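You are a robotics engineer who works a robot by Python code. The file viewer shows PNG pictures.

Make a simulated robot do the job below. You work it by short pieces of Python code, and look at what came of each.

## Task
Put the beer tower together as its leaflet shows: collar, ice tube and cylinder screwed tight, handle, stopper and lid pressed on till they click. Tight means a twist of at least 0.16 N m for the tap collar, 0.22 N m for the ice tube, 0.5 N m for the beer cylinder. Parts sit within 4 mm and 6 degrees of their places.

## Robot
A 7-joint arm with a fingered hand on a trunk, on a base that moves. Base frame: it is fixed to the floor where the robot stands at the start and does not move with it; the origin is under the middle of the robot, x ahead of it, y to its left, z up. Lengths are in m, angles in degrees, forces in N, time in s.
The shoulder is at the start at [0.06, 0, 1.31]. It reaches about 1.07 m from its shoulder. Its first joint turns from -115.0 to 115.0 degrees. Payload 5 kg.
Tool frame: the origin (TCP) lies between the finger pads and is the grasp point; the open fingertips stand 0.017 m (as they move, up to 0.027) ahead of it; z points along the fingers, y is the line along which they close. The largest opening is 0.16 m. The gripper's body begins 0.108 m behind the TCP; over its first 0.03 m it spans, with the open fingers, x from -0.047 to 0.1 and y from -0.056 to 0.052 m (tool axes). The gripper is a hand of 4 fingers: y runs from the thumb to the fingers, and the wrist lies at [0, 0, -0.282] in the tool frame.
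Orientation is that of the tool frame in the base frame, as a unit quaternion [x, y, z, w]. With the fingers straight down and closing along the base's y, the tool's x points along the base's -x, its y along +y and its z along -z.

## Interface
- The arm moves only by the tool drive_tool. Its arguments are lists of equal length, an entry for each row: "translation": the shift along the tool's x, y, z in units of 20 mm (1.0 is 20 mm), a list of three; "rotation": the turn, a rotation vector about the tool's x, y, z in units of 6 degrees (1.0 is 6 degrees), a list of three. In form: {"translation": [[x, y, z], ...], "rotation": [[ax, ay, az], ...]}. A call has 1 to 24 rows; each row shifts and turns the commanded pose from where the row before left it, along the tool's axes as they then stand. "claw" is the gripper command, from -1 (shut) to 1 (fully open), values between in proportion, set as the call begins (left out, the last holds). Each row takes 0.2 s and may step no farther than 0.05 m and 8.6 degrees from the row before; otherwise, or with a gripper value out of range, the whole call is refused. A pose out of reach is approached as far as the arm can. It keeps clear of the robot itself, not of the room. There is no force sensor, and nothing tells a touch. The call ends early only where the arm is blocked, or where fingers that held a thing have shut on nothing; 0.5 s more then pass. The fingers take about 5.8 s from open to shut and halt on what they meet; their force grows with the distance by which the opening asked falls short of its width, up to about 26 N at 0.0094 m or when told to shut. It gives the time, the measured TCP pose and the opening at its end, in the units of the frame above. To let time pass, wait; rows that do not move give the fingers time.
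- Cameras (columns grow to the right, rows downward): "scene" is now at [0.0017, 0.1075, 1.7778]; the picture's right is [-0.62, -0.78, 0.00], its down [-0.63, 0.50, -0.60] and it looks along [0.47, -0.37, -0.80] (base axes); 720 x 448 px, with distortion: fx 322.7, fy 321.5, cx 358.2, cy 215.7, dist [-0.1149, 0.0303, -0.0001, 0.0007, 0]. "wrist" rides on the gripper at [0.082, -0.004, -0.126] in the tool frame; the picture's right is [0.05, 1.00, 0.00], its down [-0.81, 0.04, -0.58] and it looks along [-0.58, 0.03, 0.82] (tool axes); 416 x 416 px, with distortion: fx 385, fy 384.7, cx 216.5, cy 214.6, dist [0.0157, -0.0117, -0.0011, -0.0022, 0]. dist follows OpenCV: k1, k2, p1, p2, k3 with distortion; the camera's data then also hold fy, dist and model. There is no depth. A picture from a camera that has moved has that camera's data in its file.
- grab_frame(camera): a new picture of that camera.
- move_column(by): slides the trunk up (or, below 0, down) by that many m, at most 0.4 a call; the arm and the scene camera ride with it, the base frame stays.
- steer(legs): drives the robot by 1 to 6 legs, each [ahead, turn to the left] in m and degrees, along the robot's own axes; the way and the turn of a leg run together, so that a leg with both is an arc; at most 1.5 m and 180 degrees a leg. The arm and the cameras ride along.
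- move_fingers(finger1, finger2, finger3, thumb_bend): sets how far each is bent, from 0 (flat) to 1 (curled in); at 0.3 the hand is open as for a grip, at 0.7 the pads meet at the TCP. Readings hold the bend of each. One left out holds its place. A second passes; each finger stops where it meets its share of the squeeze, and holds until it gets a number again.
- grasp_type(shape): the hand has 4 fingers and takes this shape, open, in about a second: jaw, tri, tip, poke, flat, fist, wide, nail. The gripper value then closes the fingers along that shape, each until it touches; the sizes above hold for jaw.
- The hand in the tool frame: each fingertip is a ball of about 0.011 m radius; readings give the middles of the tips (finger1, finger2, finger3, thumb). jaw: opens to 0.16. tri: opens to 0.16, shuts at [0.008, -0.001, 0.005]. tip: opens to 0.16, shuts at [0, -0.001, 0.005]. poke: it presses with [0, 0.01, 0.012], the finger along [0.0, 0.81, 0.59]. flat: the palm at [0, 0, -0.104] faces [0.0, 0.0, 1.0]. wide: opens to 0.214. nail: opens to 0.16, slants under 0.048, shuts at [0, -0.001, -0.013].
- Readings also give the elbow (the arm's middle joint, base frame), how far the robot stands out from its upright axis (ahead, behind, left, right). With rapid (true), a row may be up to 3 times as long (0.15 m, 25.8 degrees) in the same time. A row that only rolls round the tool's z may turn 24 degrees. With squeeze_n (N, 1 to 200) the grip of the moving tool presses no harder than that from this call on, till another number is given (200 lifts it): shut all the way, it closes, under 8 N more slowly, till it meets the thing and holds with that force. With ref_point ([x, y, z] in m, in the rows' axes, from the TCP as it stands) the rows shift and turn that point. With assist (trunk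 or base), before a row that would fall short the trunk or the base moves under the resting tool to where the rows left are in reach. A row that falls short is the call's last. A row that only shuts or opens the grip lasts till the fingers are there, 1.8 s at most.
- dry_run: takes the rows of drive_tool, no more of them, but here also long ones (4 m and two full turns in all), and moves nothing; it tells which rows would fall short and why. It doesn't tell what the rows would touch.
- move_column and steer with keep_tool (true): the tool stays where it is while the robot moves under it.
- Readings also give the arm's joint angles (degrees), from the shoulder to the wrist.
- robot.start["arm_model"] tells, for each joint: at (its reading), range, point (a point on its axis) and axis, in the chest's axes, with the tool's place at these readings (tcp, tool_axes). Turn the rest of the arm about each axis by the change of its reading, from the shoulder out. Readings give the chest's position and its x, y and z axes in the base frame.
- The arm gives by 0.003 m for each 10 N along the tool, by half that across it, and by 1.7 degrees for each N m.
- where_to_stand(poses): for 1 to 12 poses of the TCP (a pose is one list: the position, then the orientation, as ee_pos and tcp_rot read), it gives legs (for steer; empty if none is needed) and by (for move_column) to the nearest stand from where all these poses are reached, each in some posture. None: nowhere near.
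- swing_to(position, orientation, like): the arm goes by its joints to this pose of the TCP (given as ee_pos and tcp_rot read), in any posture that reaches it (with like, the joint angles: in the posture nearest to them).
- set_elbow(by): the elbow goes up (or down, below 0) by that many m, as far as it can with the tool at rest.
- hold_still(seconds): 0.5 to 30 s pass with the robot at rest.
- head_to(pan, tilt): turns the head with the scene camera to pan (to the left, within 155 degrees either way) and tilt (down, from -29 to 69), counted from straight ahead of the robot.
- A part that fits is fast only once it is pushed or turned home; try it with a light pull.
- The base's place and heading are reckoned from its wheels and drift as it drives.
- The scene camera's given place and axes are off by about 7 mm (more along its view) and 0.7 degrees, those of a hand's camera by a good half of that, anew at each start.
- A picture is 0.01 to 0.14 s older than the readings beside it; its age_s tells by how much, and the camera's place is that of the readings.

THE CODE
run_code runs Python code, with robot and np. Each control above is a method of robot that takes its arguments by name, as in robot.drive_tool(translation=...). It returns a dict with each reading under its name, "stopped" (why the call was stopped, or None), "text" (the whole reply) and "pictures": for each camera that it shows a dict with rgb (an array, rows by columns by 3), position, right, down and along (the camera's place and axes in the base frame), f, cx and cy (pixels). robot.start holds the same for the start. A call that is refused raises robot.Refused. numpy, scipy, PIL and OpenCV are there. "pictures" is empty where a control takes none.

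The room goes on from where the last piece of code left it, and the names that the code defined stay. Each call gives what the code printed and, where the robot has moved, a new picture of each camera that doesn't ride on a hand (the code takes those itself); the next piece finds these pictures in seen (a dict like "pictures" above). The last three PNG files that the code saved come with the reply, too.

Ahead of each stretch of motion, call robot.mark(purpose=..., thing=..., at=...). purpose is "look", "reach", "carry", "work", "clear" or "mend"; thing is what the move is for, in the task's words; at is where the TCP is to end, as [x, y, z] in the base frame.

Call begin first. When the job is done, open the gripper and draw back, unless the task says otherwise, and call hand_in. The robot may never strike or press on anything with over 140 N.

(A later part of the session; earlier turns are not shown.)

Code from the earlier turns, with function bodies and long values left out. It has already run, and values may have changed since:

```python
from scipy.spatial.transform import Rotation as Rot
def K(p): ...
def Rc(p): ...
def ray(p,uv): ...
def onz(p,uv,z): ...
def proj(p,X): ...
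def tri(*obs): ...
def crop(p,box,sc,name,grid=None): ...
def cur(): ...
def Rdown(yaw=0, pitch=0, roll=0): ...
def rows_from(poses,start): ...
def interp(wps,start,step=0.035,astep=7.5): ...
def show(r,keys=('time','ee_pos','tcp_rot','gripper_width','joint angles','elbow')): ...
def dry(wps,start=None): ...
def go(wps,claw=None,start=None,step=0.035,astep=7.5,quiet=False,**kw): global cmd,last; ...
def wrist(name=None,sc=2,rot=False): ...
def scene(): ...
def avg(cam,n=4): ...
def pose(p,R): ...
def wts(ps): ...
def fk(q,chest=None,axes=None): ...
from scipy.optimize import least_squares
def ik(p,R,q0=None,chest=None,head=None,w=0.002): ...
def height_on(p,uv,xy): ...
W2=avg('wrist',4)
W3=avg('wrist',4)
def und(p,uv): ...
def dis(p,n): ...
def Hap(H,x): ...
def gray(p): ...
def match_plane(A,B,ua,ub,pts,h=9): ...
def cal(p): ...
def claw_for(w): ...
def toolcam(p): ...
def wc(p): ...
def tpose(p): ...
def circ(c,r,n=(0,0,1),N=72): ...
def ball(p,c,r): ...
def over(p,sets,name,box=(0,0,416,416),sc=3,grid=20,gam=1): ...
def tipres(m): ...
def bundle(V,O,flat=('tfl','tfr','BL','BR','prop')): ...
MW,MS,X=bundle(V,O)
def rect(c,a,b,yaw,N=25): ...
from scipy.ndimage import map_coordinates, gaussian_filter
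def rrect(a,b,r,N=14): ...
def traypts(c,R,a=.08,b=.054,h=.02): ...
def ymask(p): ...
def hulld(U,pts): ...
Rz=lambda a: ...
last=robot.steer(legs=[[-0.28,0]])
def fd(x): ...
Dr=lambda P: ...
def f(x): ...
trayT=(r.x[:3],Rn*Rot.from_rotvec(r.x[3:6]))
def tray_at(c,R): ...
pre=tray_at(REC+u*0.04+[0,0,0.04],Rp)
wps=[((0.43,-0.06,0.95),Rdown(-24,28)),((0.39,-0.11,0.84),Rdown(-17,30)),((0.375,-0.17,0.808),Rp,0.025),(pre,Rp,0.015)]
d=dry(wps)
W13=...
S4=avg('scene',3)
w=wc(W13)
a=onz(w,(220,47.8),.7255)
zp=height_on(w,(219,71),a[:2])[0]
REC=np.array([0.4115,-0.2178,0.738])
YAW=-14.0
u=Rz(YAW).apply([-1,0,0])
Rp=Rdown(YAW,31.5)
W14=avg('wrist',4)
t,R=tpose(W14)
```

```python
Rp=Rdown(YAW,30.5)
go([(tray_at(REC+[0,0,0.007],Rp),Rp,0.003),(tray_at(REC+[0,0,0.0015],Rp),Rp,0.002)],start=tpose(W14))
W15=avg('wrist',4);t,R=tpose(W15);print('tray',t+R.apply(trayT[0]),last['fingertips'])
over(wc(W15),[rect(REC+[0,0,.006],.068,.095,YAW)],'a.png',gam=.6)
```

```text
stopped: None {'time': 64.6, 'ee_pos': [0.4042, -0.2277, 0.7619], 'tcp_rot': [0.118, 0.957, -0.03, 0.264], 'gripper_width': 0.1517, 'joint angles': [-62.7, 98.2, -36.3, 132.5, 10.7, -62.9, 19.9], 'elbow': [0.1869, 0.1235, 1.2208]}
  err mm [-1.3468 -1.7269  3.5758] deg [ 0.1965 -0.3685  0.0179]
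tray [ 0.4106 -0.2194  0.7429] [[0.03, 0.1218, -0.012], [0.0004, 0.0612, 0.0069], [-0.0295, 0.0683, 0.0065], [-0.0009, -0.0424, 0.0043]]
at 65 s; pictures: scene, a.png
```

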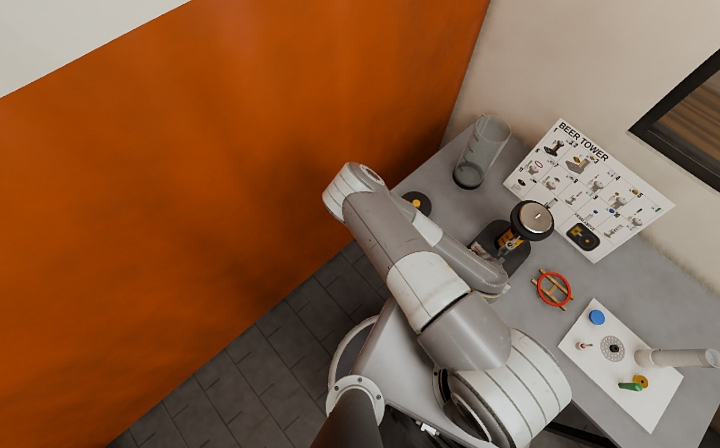

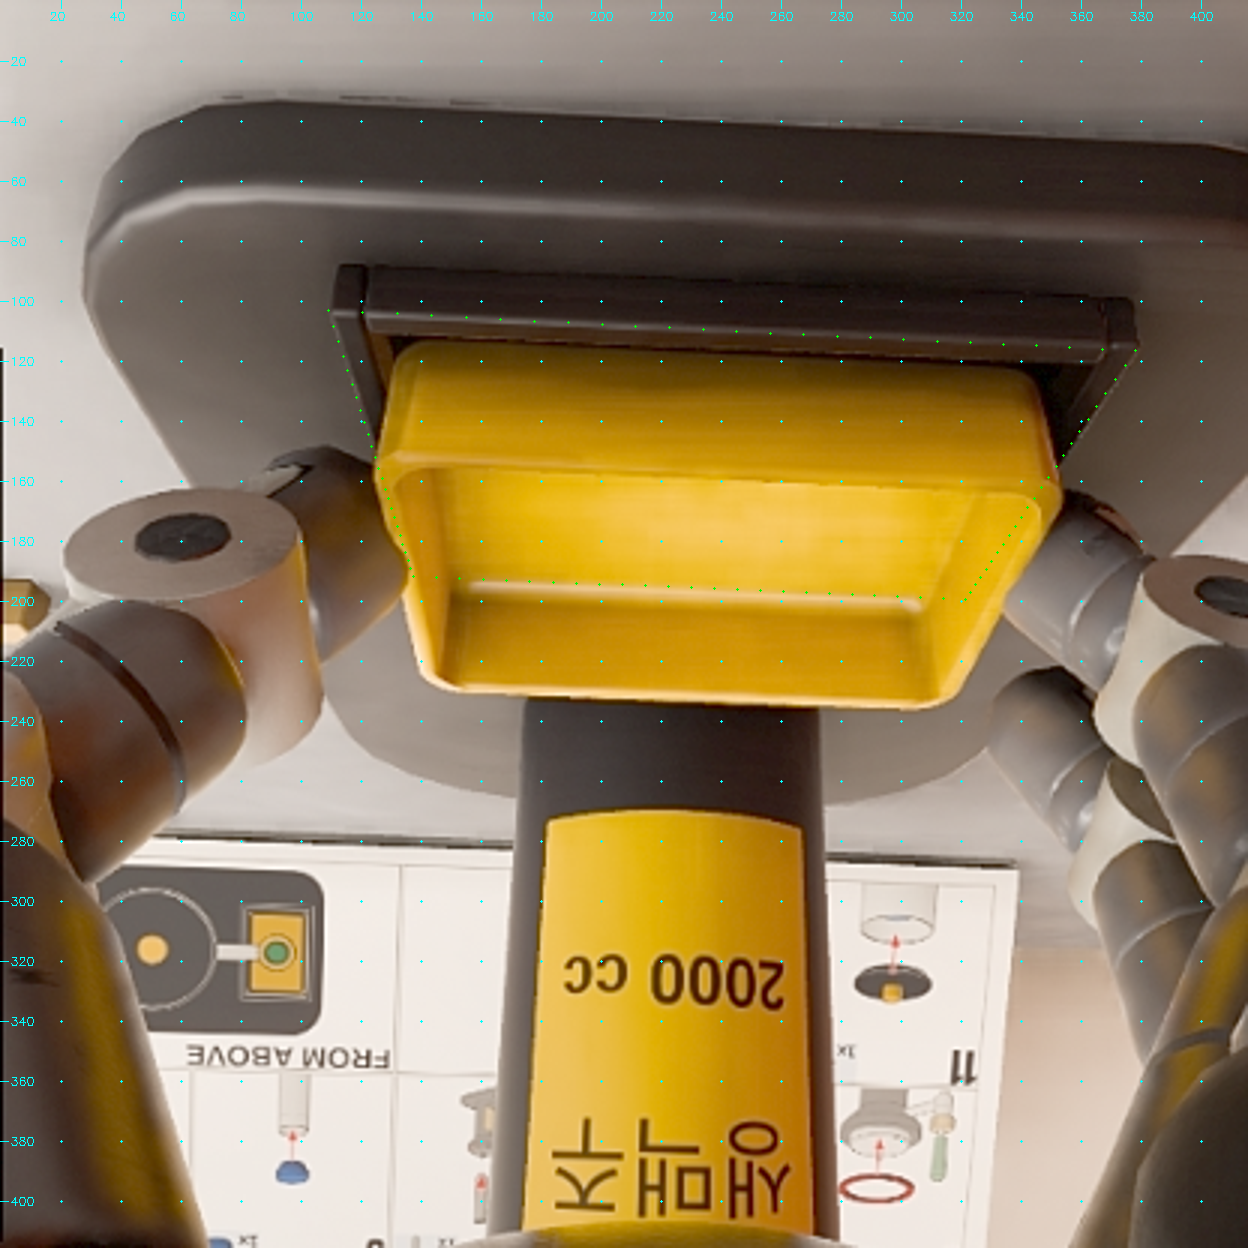

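```python
def fit_tray(W,edge,sil,size=(.082,.055,.019)):
    w=wc(W);R0=Rz(YAW+90);(x0,y0),(x1,y1)=edge
    def f(x):
        R=R0*Rot.from_rotvec(x[3:6]);P=traypts(x[:3],R,*size)
        e=proj(w,x[:3]+R.apply([[-.03,size[1]/2-.002,size[2]],[.03,size[1]/2-.002,size[2]]]))
        return np.r_[hulld(proj(w,P),sil),2*(e[:,1]-(y0+(e[:,0]-x0)*(y1-y0)/(x1-x0)))]
    r=least_squares(f,np.r_[REC,0,0,0],x_scale=[.001]*3+[.02]*3,loss='soft_l1');print(Rz(-YAW).apply(r.x[:3]-REC)*1000,np.degrees(r.x[3:]),np.abs(r.fun).mean())
    return r.x[:3],R0*Rot.from_rotvec(r.x[3:6])
sil=np.array([(150,114),(240,118),(320,122),(128,132),(125,150),(350,142),(353,160),(348,178),(324,222),(300,236),(230,233.3),(160,230.7),(138,212),(127,168)])
tr=fit_tray(W15,[(145,155.7),(325,163.5)],sil)
A=tri((wc(W13),(131,84)),(wc(W14),(106,74.5)),(wc(W15),(112.7,87.3)));B=tri((wc(W13),(326.3,93.3)),(wc(W14),(365,86)),(wc(W15),(377,99.5)));print(A,B)
over(wc(W15),[rect(REC+[0,0,.006],.060,.087,YAW),traypts(*tr,.082,.055,.019)],'a.png',(80,60,400,260),4,gam=.6)
```

```text
[ 0.6849 -0.7072  7.3981] [-8.439  -0.2831  0.6303] 0.6791994202807009
(array([ 0.3674, -0.2557,  0.7366]), [0.0004, 0.0005, 0.0002]) (array([ 0.3867, -0.1636,  0.7391]), [0.0004, 0.0005, 0.0001])
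at 65 s; pictures: a.png
```

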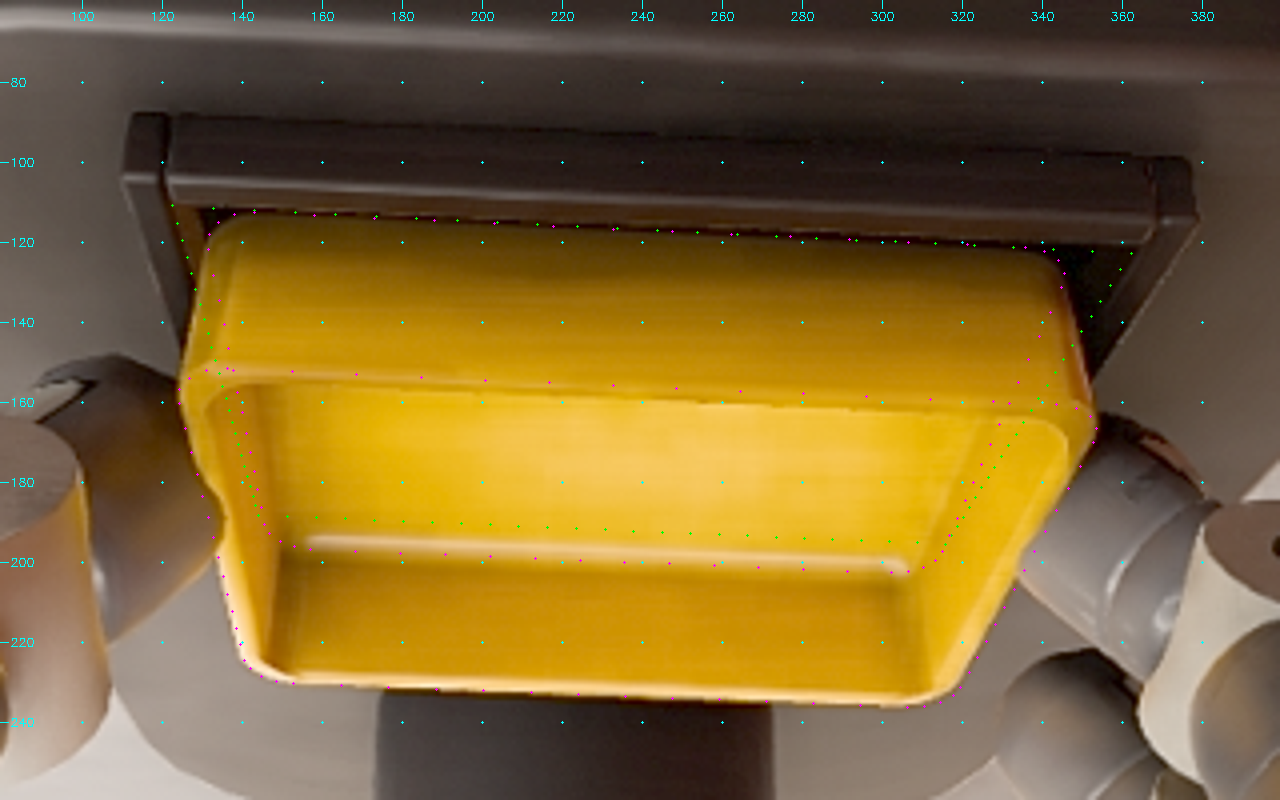

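```python
def rel(ds,dR=None,**kw):
    # world-frame shifts, one row each
    global last
    p,R=cur();T=[(R.inv().apply(d)/0.02).tolist() for d in ds];A=[[0,0,0]]*len(T) if dR is None else [(R.inv().apply(a)/6).tolist() for a in dR]
    last=robot.drive_tool(translation=T,rotation=A,**kw);p2,R2=cur()
    print(last['stopped'],'t',last['time'],'moved mm',(p2-p)*1000,'asked',np.sum(ds,0)*1000,'now',p2,'w',last['gripper_width'])
v=Rz(YAW).apply([0,1,0]);ez=np.array([0,0,1.])
rel([ez*0.002+u*0.001,u*0.0015+v*0.0006+ez*0.0005,u*0.001+v*0.0006,-ez*0.001,-ez*0.001])
W16=avg('wrist',4);t,R=tpose(W16);print('tray',t+R.apply(trayT[0]),last['fingertips'])
over(wc(W16),[rect(REC+[0,0,.006],.060,.087,YAW)],'a.png',(80,60,400,260),4,gam=.6)
```

```text
None t 65.7 moved mm [0.3 1.2 0.3] asked [-3.1057  2.0111  0.5   ] now [ 0.4045 -0.2265  0.7622] w 0.1521
tray [ 0.4104 -0.2182  0.743 ] [[0.03, 0.1218, -0.012], [0.0004, 0.0612, 0.0069], [-0.0295, 0.0683, 0.0065], [-0.0009, -0.0424, 0.0043]]
at 66 s; pictures: scene, a.png
```

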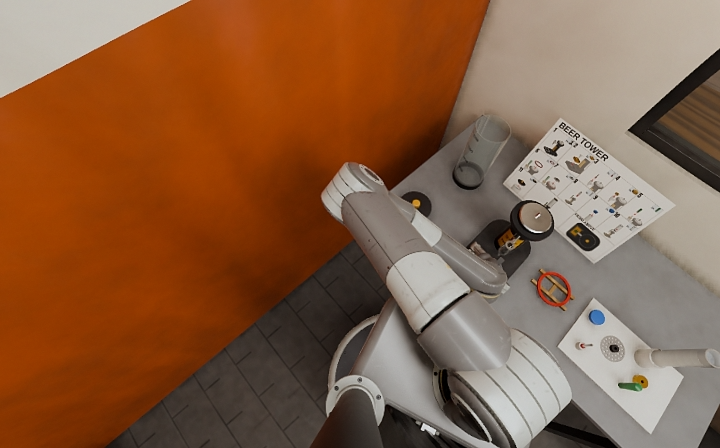

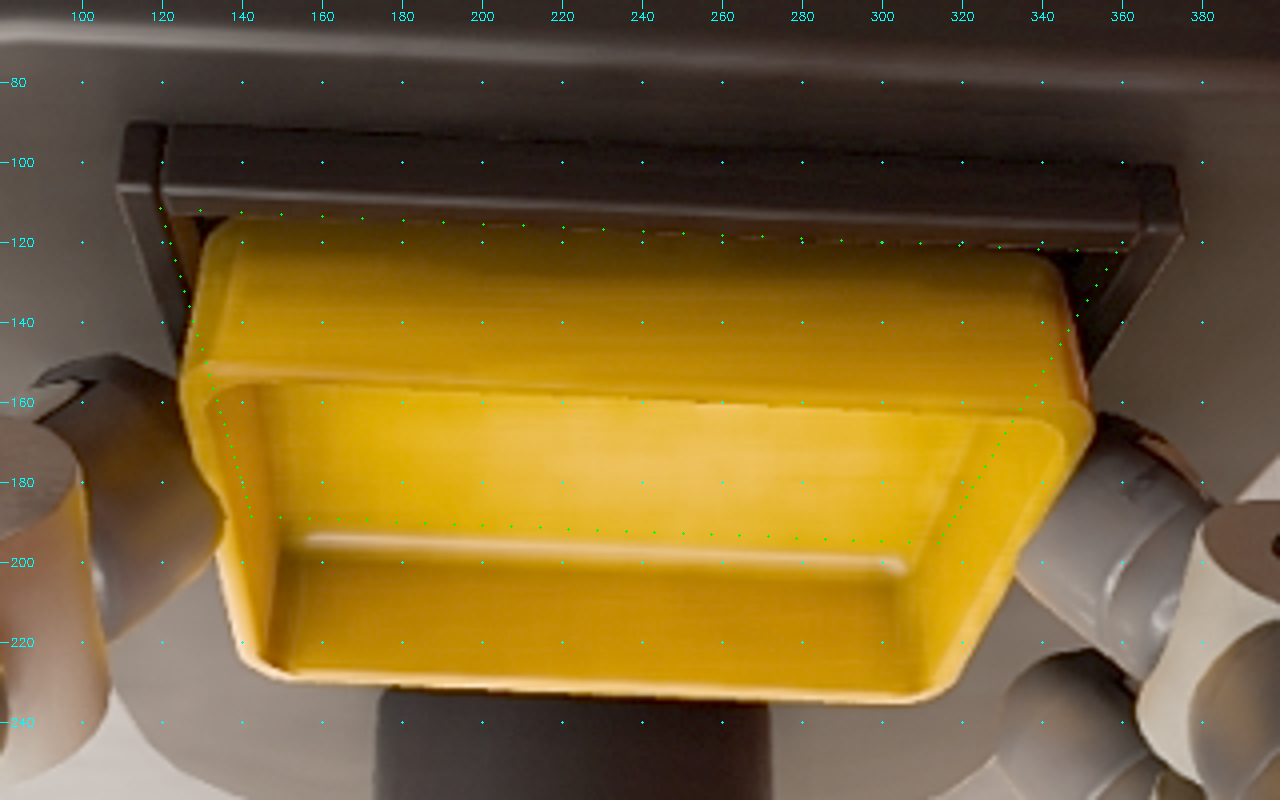

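```python
rel([ez*0.002,u*0.001+ez*0.001,u*0.001,0*ez,-ez*0.001,-ez*0.001])
W16=avg('wrist',4);t,R=tpose(W16);print('tray',t+R.apply(trayT[0]),last['fingertips'])
over(wc(W16),[rect(REC+[0,0,.006],.060,.087,YAW)],'a.png',(80,60,400,260),4,gam=.6)
```

```text
None t 67.2 moved mm [-2.8  2.2 -3.4] asked [-1.9406  0.4838  1.    ] now [ 0.4017 -0.2243  0.7588] w 0.1521
tray [ 0.4077 -0.216   0.7404] [[0.03, 0.1218, -0.012], [0.0004, 0.0612, 0.0069], [-0.0295, 0.0683, 0.0065], [-0.0009, -0.0424, 0.0043]]
at 67 s; pictures: scene, a.png
```

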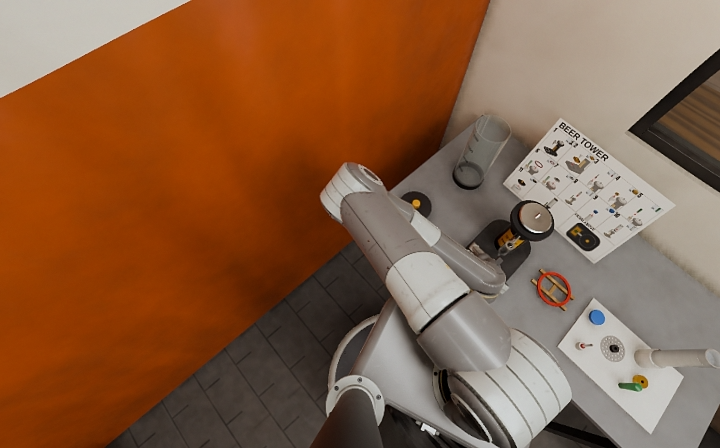

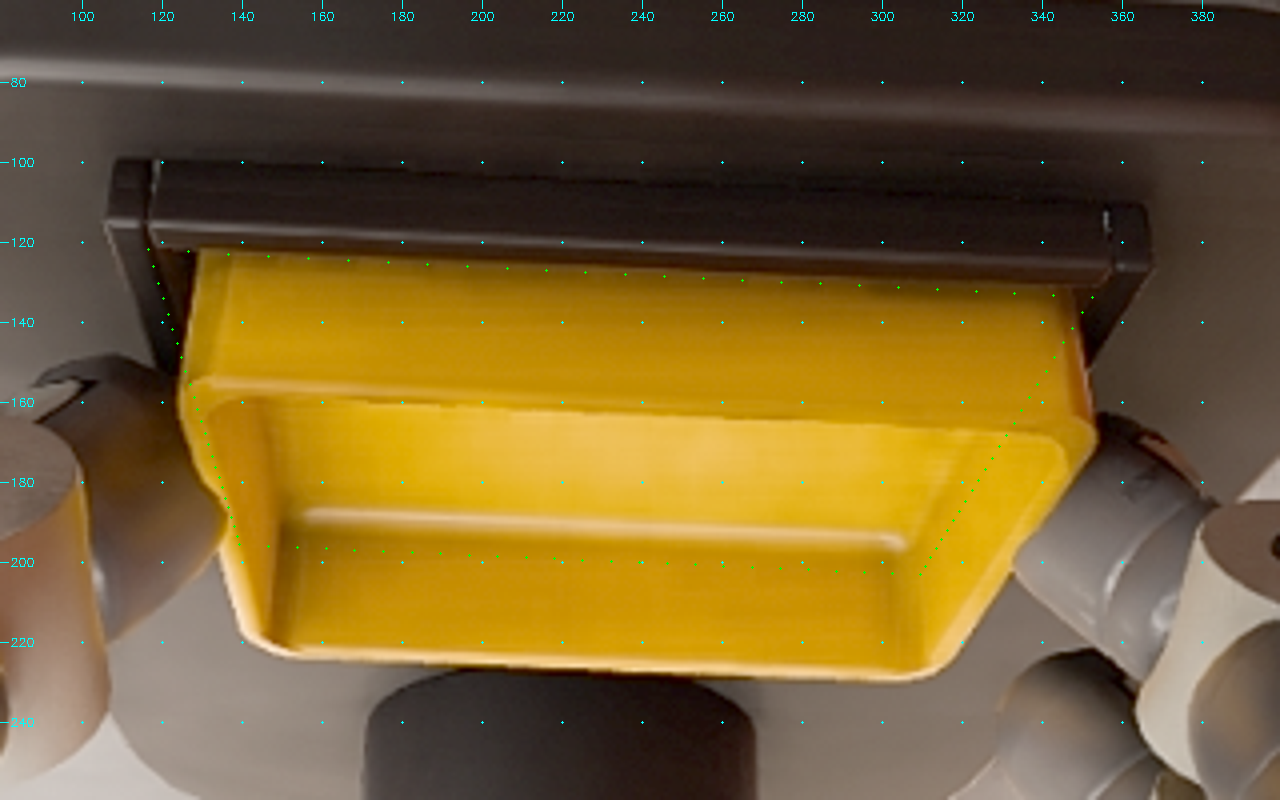

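```python
robot.mark(purpose='clear',thing='drip tray',at=[0.365,-0.235,0.80])
last=robot.move_fingers(finger2=0.36,thumb_bend=0.38);print(last['fingertips'])
p,R=cur()
go([(p+[0,0,0.008],Rp,0.004),(p+u*0.012+[0,0,0.022],Rp,0.008),((0.362,-0.225,0.805),Rp,0.015)])
W17=avg('wrist',4);print(last['fingertips'])
over(wc(W17),[traypts(REC,Rz(YAW+90),.084,.056,.02)],'a.png',gam=.7)
```

```text
[[0.03, 0.1218, -0.012], [0.0003, 0.0777, 0.0062], [-0.0295, 0.0683, 0.0065], [-0.0002, -0.0771, 0.0042]]
stopped: None {'time': 70.6, 'ee_pos': [0.3607, -0.2264, 0.8058], 'tcp_rot': [0.117, 0.958, -0.031, 0.261], 'gripper_width': 0.1843, 'joint angles': [-66.6, 93.5, -34.5, 142.4, 13.7, -67.1, 20.1], 'elbow': [0.1655, 0.1452, 1.2523]}
  err mm [-1.3 -1.4  0.8] deg [0.1009 0.0077 0.1002]
[[0.03, 0.1218, -0.012], [0.0003, 0.0777, 0.0062], [-0.0295, 0.0683, 0.0065], [-0.0002, -0.0752, 0.0041]]
at 71 s; pictures: scene, a.png
```

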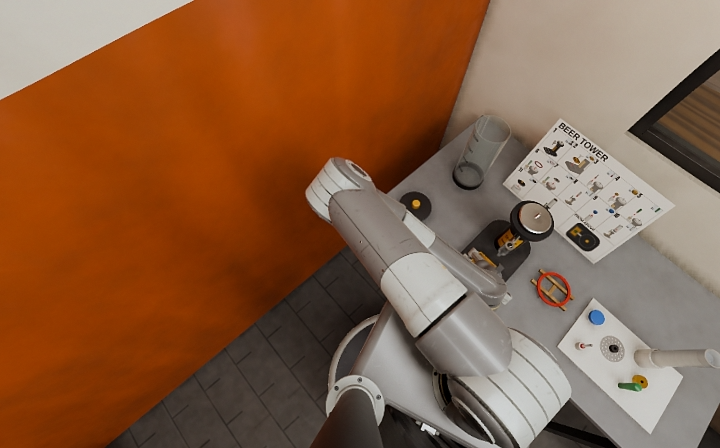

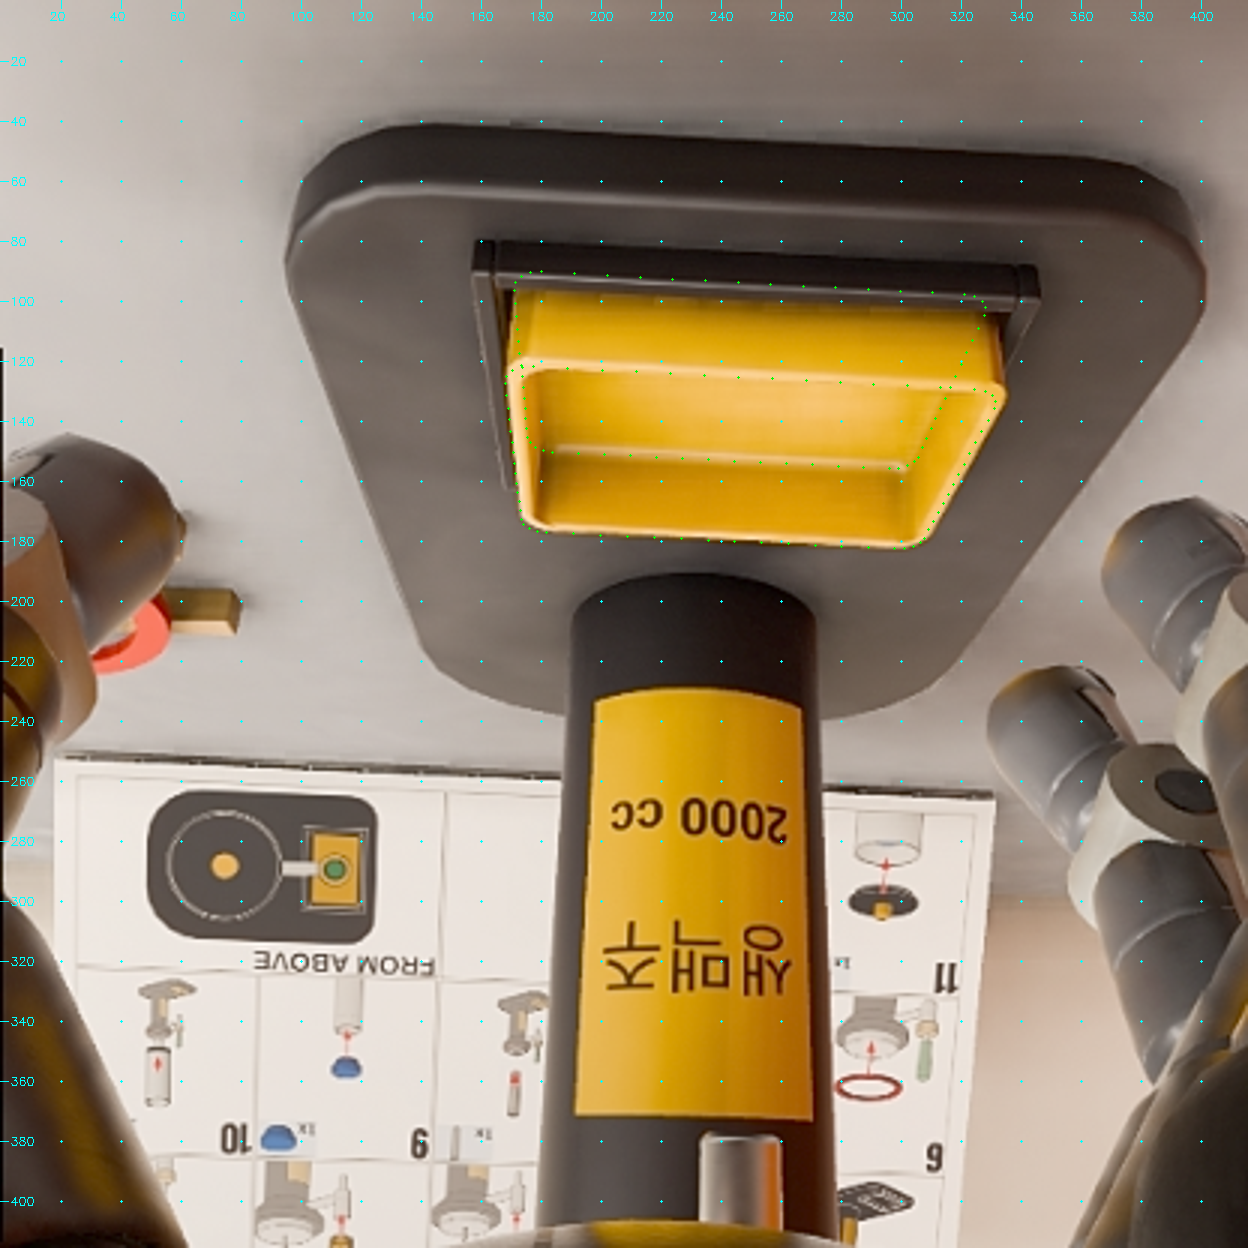

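```python
ZM=0.7275
S=cal(S4)
print('mat1',onz(S,(593,297.3),ZM),Dr(X['mat1']),'mat4',onz(S,(682.7,376),ZM),Dr(X['mat4']))
for n,b,t in [('valve',(578.3,345.3),(591.3,344.8)),('handle',(619.5,384.7),(637.5,387)),('collar',(637.5,380),(641.3,381.2)),('tube',(641.5,358),(713,357.8)),('strainer',(611.7,348.3),(614.2,347.8)),('stopper',(594,317.5),(596.7,316.6)),('ring',(551.8,289.3),(553.3,288.7))]:
    P=onz(S,b,ZM);print(n,P,height_on(S,t,P[:2]))
CMD=tpose(W17)
def mv(wps,claw=None,step=0.035,astep=7.5,fix=0.35,quiet=False,**kw):
    # rows run from the tracked commanded pose; fix blends the reading in (use 0 in contact)
    global CMD,last
    P=interp(wps,CMD,step,astep);T,A=rows_from(P,CMD)
    for i in range(0,len(T),24):
        k=dict(kw)
        if claw is not None:k['claw']=claw
        last=robot.drive_tool(translation=T[i:i+24],rotation=A[i:i+24],**k)
        if last['stopped']:print('STOPPED',last['text']);CMD=cur();raise RuntimeError('stopped')
    p,R=cur();e=p-P[-1][0];er=(R*P[-1][1].inv()).as_rotvec()
    CMD=(P[-1][0]+fix*e,Rot.from_rotvec(er*fix*.6)*P[-1][1])
    if not quiet:print('t',last['time'],'p',p,'err',(e*1000).round(1),np.degrees(er).round(2),'w',last['gripper_width'],'q',last['joint angles'],'elbow',last['elbow'])
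    return last
robot.mark(purpose='reach',thing='tap valve',at=[0.36,-0.59,0.79])
wps=[((0.345,-0.33,0.825),Rdown(-22,26)),((0.335,-0.42,0.85),Rdown(-45,14)),((0.335,-0.50,0.865),Rdown(-58,2),0.02)]
dry(wps);mv(wps,astep=6)
W18=avg('wrist',5);crop(W18,(0,0,416,416),3,'a.png',20)
```

```text
mat1 [ 0.5316 -0.5837  0.7275] [ 0.5315 -0.583   0.7289] mat4 [ 0.4519 -0.9141  0.7275] [ 0.4511 -0.9151  0.7282]
valve [ 0.3572 -0.5919  0.7275] (np.float64(0.7901015784232532), np.float64(0.002037641186208998))
handle [ 0.3175 -0.7462  0.7275] (np.float64(0.7965536941248135), np.float64(0.0020604051738285995))
collar [ 0.3615 -0.7922  0.7275] (np.float64(0.7413139767989496), np.float64(0.002697199536663731))
tube [ 0.4324 -0.786   0.7275] (np.float64(0.9468328135522903), np.float64(0.0002443977992346542))
strainer [ 0.4078 -0.6912  0.7275] (np.float64(0.7390620062373601), np.float64(0.0009593409741303495))
stopper [ 0.469  -0.6082  0.7275] (np.float64(0.7415283292514305), np.float64(0.000977395667547877))
ring [ 0.4783 -0.4501  0.7275] (np.float64(0.7367833795139203), np.float64(1.4303558287805827e-05))
every row is in reach
fingertips at the last pose, as now bent (base frame): [[0.421, -0.409, 0.877], [0.401, -0.458, 0.86], [0.408, -0.489, 0.861], [0.271, -0.539, 0.863]]
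t 73.9 p [ 0.3337 -0.5003  0.8651] err [-1.3 -0.3  0.1] [-0.34  0.22 -0.06] w 0.1843 q [-12.4, 90.3, -65.6, 123.8, -51.0, -80.8, 62.5] elbow [0.4038, -0.1285, 1.2907]
at 74 s; pictures: scene, a.png
```

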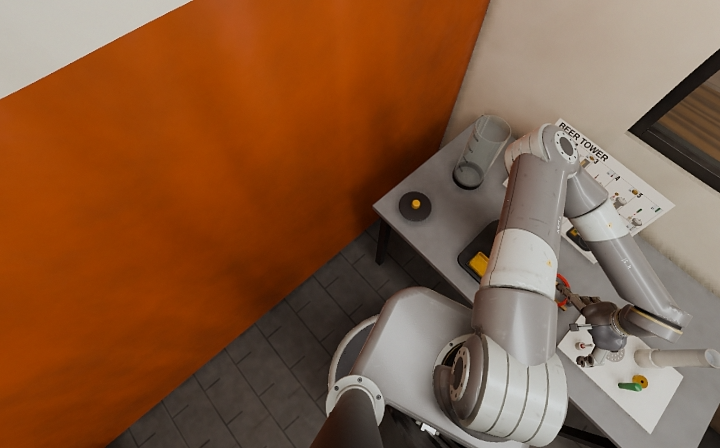

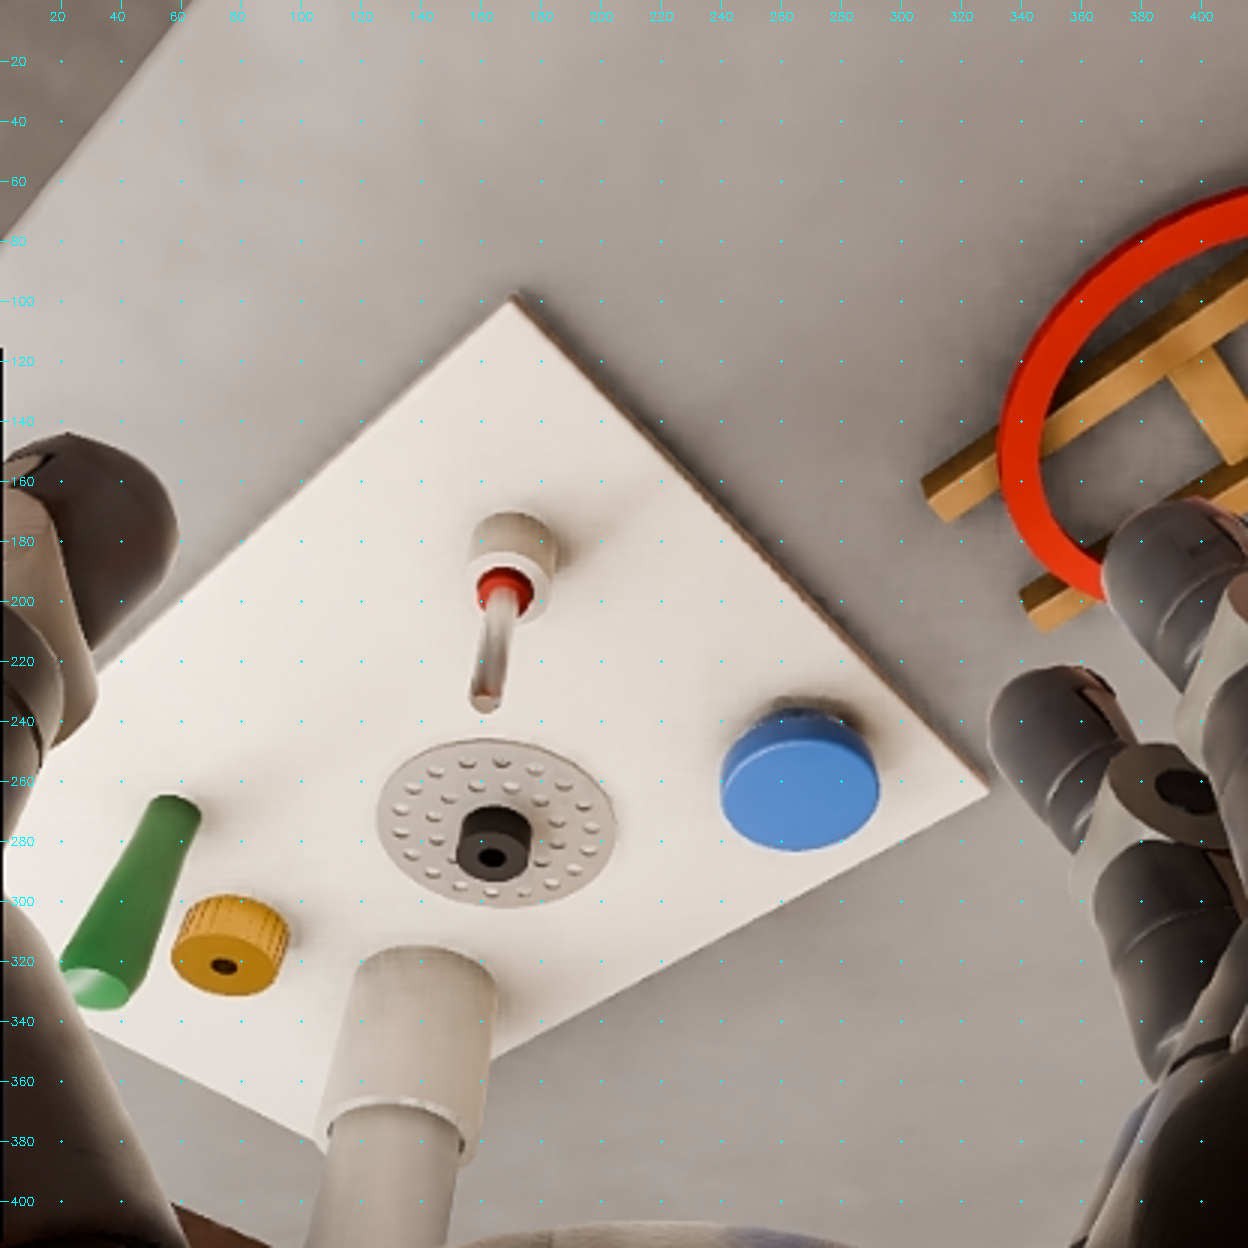

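```python
last=robot.grasp_type(shape='tip');print(last['fingertips'])
mv([((0.352,-0.56,0.845),Rdown(-88,0)),((0.357,-0.588,0.825),Rdown(-100,0),0.008)],astep=4,claw=claw_for(0.045))
print(last['fingertips'])
W19=avg('wrist',5);crop(W19,(0,0,416,416),3,'a.png',20)
```

```text
[[0.03, 0.1211, -0.0112], [0.0002, 0.0909, 0.006], [-0.0301, 0.1194, -0.0094], [0.0005, -0.092, 0.0052]]
t 78.0 p [ 0.3572 -0.5876  0.8265] err [0.2 0.4 1.5] [-0.16  0.01 -0.07] w 0.0466 q [4.5, 89.5, -61.7, 105.9, -61.8, -73.6, 104.6] elbow [0.4184, -0.2445, 1.2928]
[[0.0298, 0.1248, -0.0145], [0.0003, 0.0328, 0.0057], [-0.0291, 0.1219, -0.0124], [0.0006, -0.0358, 0.0041]]
at 78 s; pictures: scene, a.png
```

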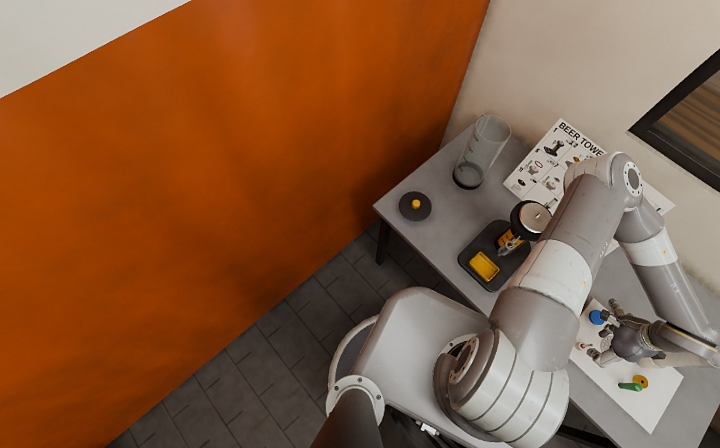

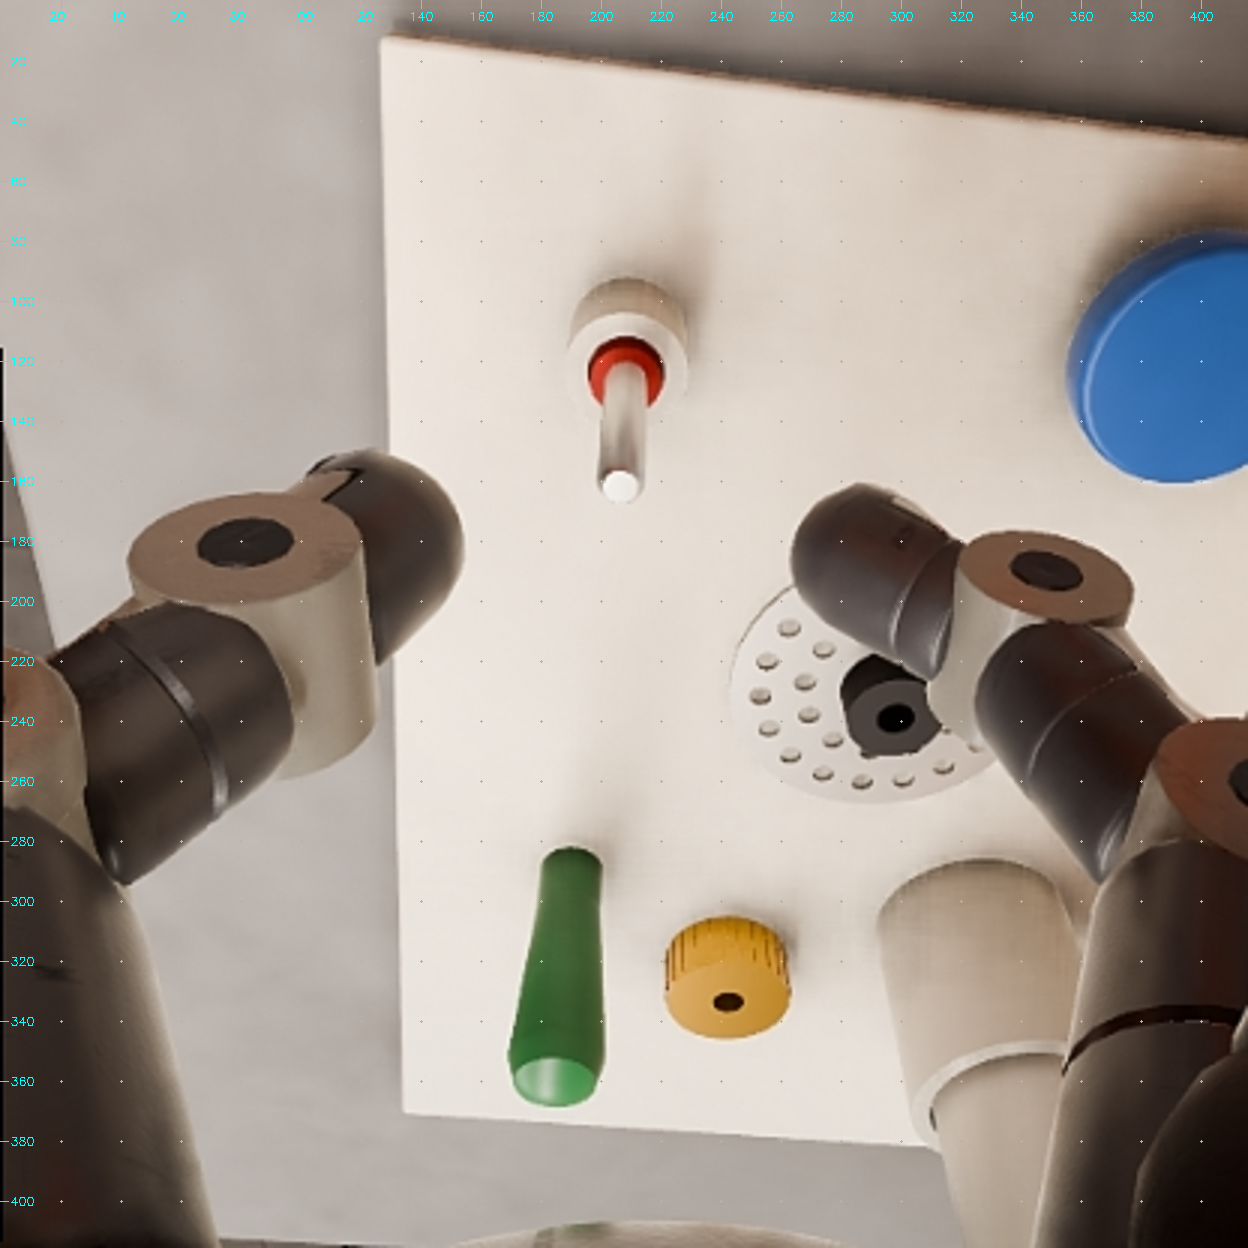

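```python
a,b=wc(W18),wc(W19)
for n,ua,ub in [('mat2',(170,98.7),(126.3,12.7)),('valve top',(161,233.7),(205.8,161.5)),('holder top',(167.8,197),(208,123.8)),('strainer hole',(163.5,285.2),(298,238.7)),('collar hole',(74.2,321.5),(242.2,333.2)),('handle top',(32.3,329),(184.3,360.2)),('stopper',(266,264.5),(399,123))]:
    print(n,tri((a,ua),(b,ub)))
crop(W18,(140,160,200,245),12,'a.png',10);crop(W19,(178,85,238,175),12,'b.png',10)
```

```text
mat2 (array([ 0.3174, -0.5324,  0.7225]), [0.0008, 0.0008])
valve top (array([ 0.3542, -0.5918,  0.7912]), [0.0005, 0.0005])
holder top (array([ 0.3543, -0.5914,  0.747 ]), [0.0, 0.0])
strainer hole (array([ 0.4075, -0.6914,  0.7382]), [0.0001, 0.0001])
collar hole (array([ 0.3576, -0.7918,  0.742 ]), [0.0002, 0.0002])
handle top (array([ 0.3176, -0.7441,  0.7964]), [0.0006, 0.0006])
stopper (array([ 0.4628, -0.603 ,  0.7492]), [0.0004, 0.0004])
at 78 s; pictures: a.png, b.png
```

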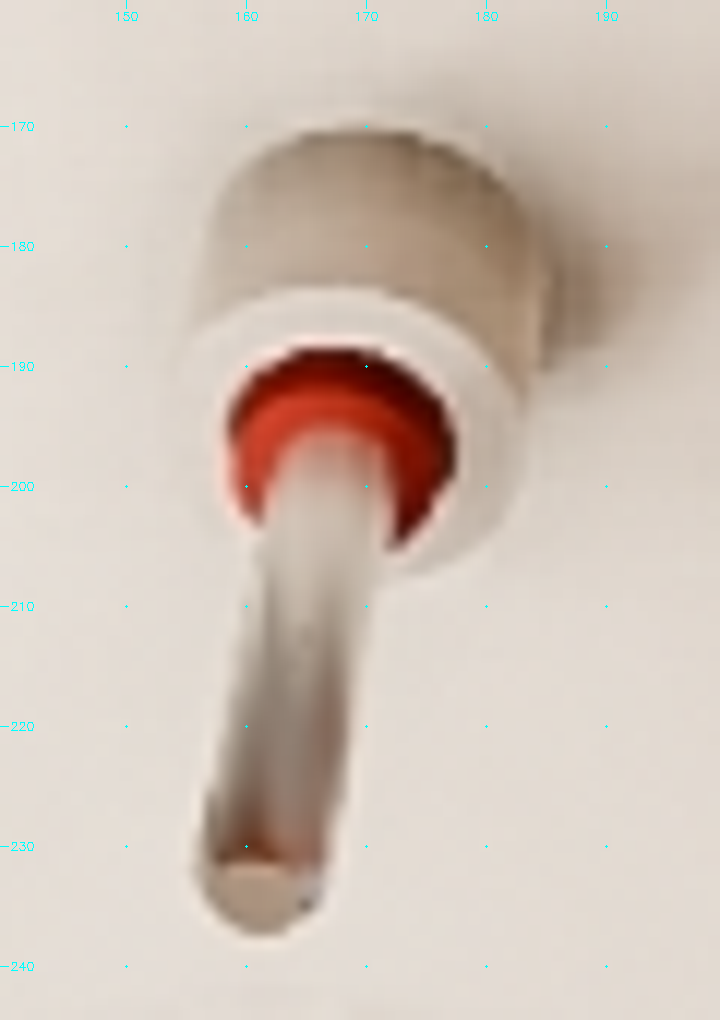

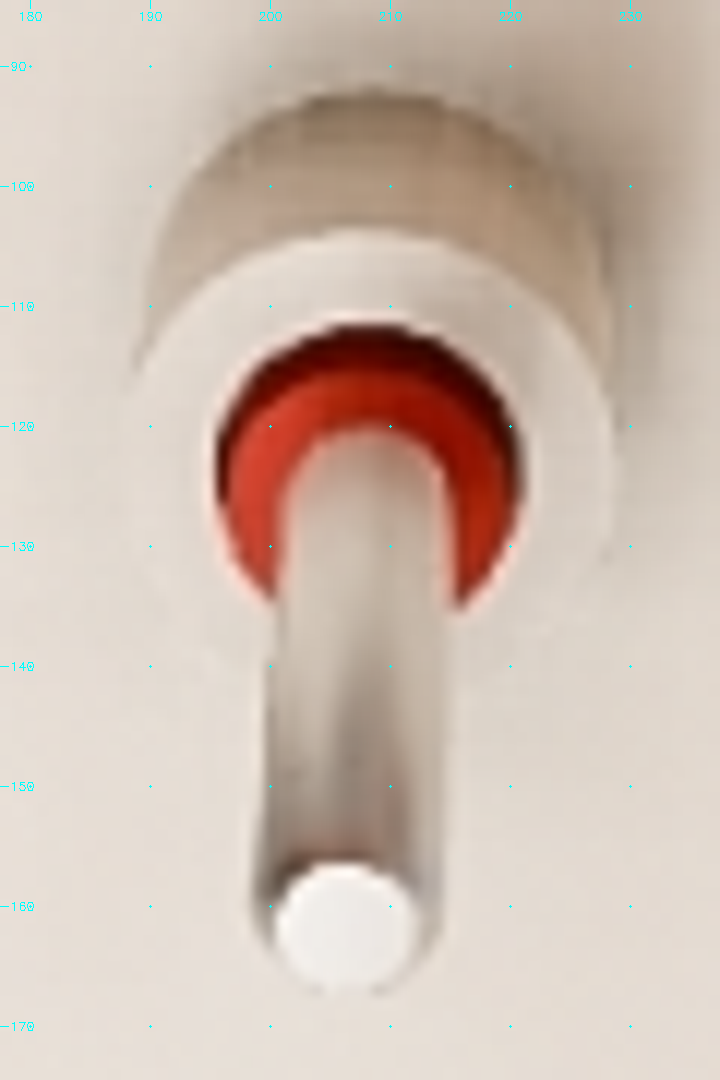

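```python
def pj(p,Xw,d=None):
    R=Rc(p);o=p['position']
    if d is not None: R=R@Rot.from_rotvec(d[3:]).as_matrix();o=o+d[:3]
    Xc=(np.atleast_2d(Xw)-o)@R;return dis(p,Xc[:,:2]/Xc[:,2:])
def arc(p,c,r,a0=-180,a1=180,N=40,R=None):
    # angle 0 = the side facing the camera
    R=R or Rot.identity();dv=R.inv().apply(p['position']-c);t=np.arctan2(dv[1],dv[0])+np.radians(np.linspace(a0,a1,N))
    return np.array(c)+r*R.apply(np.c_[np.cos(t),np.sin(t),0*t])
def snap(p,P,rng=3.0,thr=4):
    U=pj(p,P);T=np.gradient(U,axis=0);T/=np.linalg.norm(T,axis=1)[:,None];Nn=np.c_[T[:,1],-T[:,0]]
    im=(p['rgb']/255.)**0.8*255;s_=np.arange(-rng-1,rng+1.01,.2);out=[]
    for u_,n in zip(U,Nn):
        Q=u_+s_[:,None]*n
        if Q.min()<1 or Q[:,0].max()>im.shape[1]-2 or Q[:,1].max()>im.shape[0]-2:continue
        pr=np.stack([map_coordinates(im[...,k],[Q[:,1],Q[:,0]],order=1) for k in range(3)],1)
        g=np.linalg.norm(gaussian_filter(pr,(3,0),order=(1,0)),axis=1)*5;g*=np.exp(-(s_/(rng*1.5))**2)
        i=5+g[5:-5].argmax()
        if g[i]>thr and 5<i<len(g)-6:out.append(Q[i])
    return np.array(out).reshape(-1,2)
def cdist(p,d,c,r,U,R=None):
    # pixel distance of edge points from a projected circle
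    Rm=Rc(p);o=p['position']
    if d is not None: Rm=Rm@Rot.from_rotvec(d[3:]).as_matrix();o=o+d[:3]
    n=np.array([0,0,1.]) if R is None else R.apply([0,0,1.]);N=und(p,U)
    def g(N):
        D=np.c_[N,np.ones(len(N))]@Rm.T;Xp=o+D*(np.dot(c-o,n)/(D@n))[:,None];return np.linalg.norm(Xp-c,axis=1)-r
    g0=g(N);e=1/p['f'];return g0/np.hypot(g(N+[e,0])-g0,g(N+[0,e])-g0)
def fitc(views,par,circles,points=(),priors={},rngs=(4,2,1.5),sp=0.0006,extra=None,verbose=True):
    # circles: (view, fn(par)->(centre,r), a0, a1); points: (view, fn(par)->xyz, uv)
    ks=list(par);vs=list(views);x=np.r_[[par[k] for k in ks],np.zeros(6*len(vs))]
    def un(x):return dict(zip(ks,x)),{v:x[len(ks)+6*i:len(ks)+6*i+6] for i,v in enumerate(vs)}
    def adj(v,d):
        q=dict(views[v]);M=Rc(q)@Rot.from_rotvec(d[3:]).as_matrix();q['position']=q['position']+d[:3];q['right'],q['down'],q['along']=M.T;return q
    for rg in rngs:
        P,D=un(x);E=[]
        for v,fn,a0,a1 in circles:
            q=adj(v,D[v]);c,r=fn(P)[:2];E.append(snap(q,arc(q,np.array(c),r,a0,a1,max(8,int((a1-a0)/9))),rg) if rg else np.zeros((0,2)))
        def f(x):
            P,D=un(x);res=[cdist(views[v],D[v],np.array(fn(P)[0]),fn(P)[1],e)/0.6 for (v,fn,_,_),e in zip(circles,E) if len(e)]
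            res+=[(pj(views[v],fn(P),D[v])[0]-uv)/0.4 for v,fn,uv in points]
            res+=[[(P[k]-m)/s_] for k,(m,s_) in priors.items()]+[np.r_[D[v][:3]/(sp*(5 if v[0]=='S' else 1)),D[v][3:]/np.radians(.1)] for v in vs]
            res.append((x[:len(ks)]-[par[k] for k in ks])/0.02)
            if extra:res.append(extra(P))
            return np.concatenate(res)
        r=least_squares(f,x,x_scale=.001,loss='soft_l1',f_scale=1.5);x=r.x
    P,D=un(x);sd=np.sqrt(np.diag(np.linalg.inv(r.jac.T@r.jac)))
    if verbose:print({k:f'{P[k]:.4f}~{sd[i]*1000:.1f}' for i,k in enumerate(ks)});print({v:(D[v][:3]*1000).round(1).tolist() for v in vs},'rms',np.sqrt(np.mean(r.fun**2)))
    return P,{v:adj(v,D[v]) for v in vs}
def showfit(P,Vv,circles,v,name,box=(0,0,416,416),sc=3,gam=1):
    over(Vv[v],[arc(Vv[v],np.array(fn(P)[0]),fn(P)[1],a0,a1) for vv,fn,a0,a1 in circles if vv==v],name,box,sc,gam=gam)
cf=lambda n,z,r:(lambda P:((P[n+'x'],P[n+'y'],P[z]),P[r]))
pf=lambda n,z:(lambda P:np.array((P[n+'x'],P[n+'y'],P[z])))
par=dict(zm=.725,mx=.3174,my=-.5324,vx=.3542,vy=-.5916,vt=.791,hz=.745,hr=.0118,sx=.4075,sy=-.6914,st=.738,sd=.727,sR=.034,sr=.010,cx=.3576,cy=-.7918,ct=.742,cr=.018,gx=.3176,gy=-.7441,gt=.7964,gr=.008,bx=.4628,by=-.603,bt=.749,br=.020,tx=.43,ty=-.786,tR=.024)
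circles=[]
for vv in 'ab':
    circles+=[(vv,cf('v','zm','hr'),-60,60),(vv,cf('v','hz','hr'),-70,70),(vv,cf('c','ct','cr'),100,260),(vv,cf('c','zm','cr'),-70,70),(vv,cf('g','zm','gr'),-70,70),(vv,cf('t','zm','tR'),-70,70)]
circles+=[('a',cf('s','sd','sR'),-180,180),('b',cf('s','sd','sR'),70,180),('a',cf('s','st','sr'),100,260),('a',cf('s','sd','sr'),-70,70),('a',cf('b','bt','br'),100,260),('b',cf('b','bt','br'),100,170)]
points=[('a',pf('m','zm'),(170,98.7)),('b',pf('m','zm'),(126.3,12.7)),('a',pf('v','vt'),(161,234.3)),('b',pf('v','vt'),(206.3,161.7)),('a',pf('s','st'),(163.5,285.2)),('b',pf('s','st'),(298,238.7)),('a',pf('c','ct'),(74.2,321.5)),('b',pf('c','ct'),(242.2,333.2)),('a',pf('g','gt'),(32.3,329)),('b',pf('g','gt'),(184.3,360.2))]
PM,Vv=fitc(dict(a=a,b=b),par,circles,points,priors=dict(zm=(.727,.0012)),rngs=(5,3,2))
showfit(PM,Vv,circles,'a','a.png');showfit(PM,Vv,circles,'b','b.png')
```

```text
{'zm': '0.7266~1.1', 'mx': '0.3179~0.6', 'my': '-0.5318~0.7', 'vx': '0.3544~0.5', 'vy': '-0.5914~0.8', 'vt': '0.7923~0.9', 'hz': '0.7466~1.0', 'hr': '0.0120~0.2', 'sx': '0.4060~0.8', 'sy': '-0.6881~1.6', 'st': '0.7419~1.5', 'sd': '0.7308~1.5', 'sR': '0.0323~0.3', 'sr': '0.0119~0.2', 'cx': '0.3575~0.7', 'cy': '-0.7902~1.7', 'ct': '0.7432~1.1', 'cr': '0.0180~0.2', 'gx': '0.3170~0.6', 'gy': '-0.7462~1.5', 'gt': '0.7952~0.9', 'gr': '0.0085~0.4', 'bx': '0.4637~1.2', 'by': '-0.6032~1.3', 'bt': '0.7501~1.8', 'br': '0.0233~0.4', 'tx': '0.4311~0.8', 'ty': '-0.7844~1.7', 'tR': '0.0279~0.4'}
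{'a': [-0.1, -0.4, 0.0], 'b': [0.1, 0.4, 0.1]} rms 0.6040190483914717
at 78 s; pictures: a.png, b.png
```

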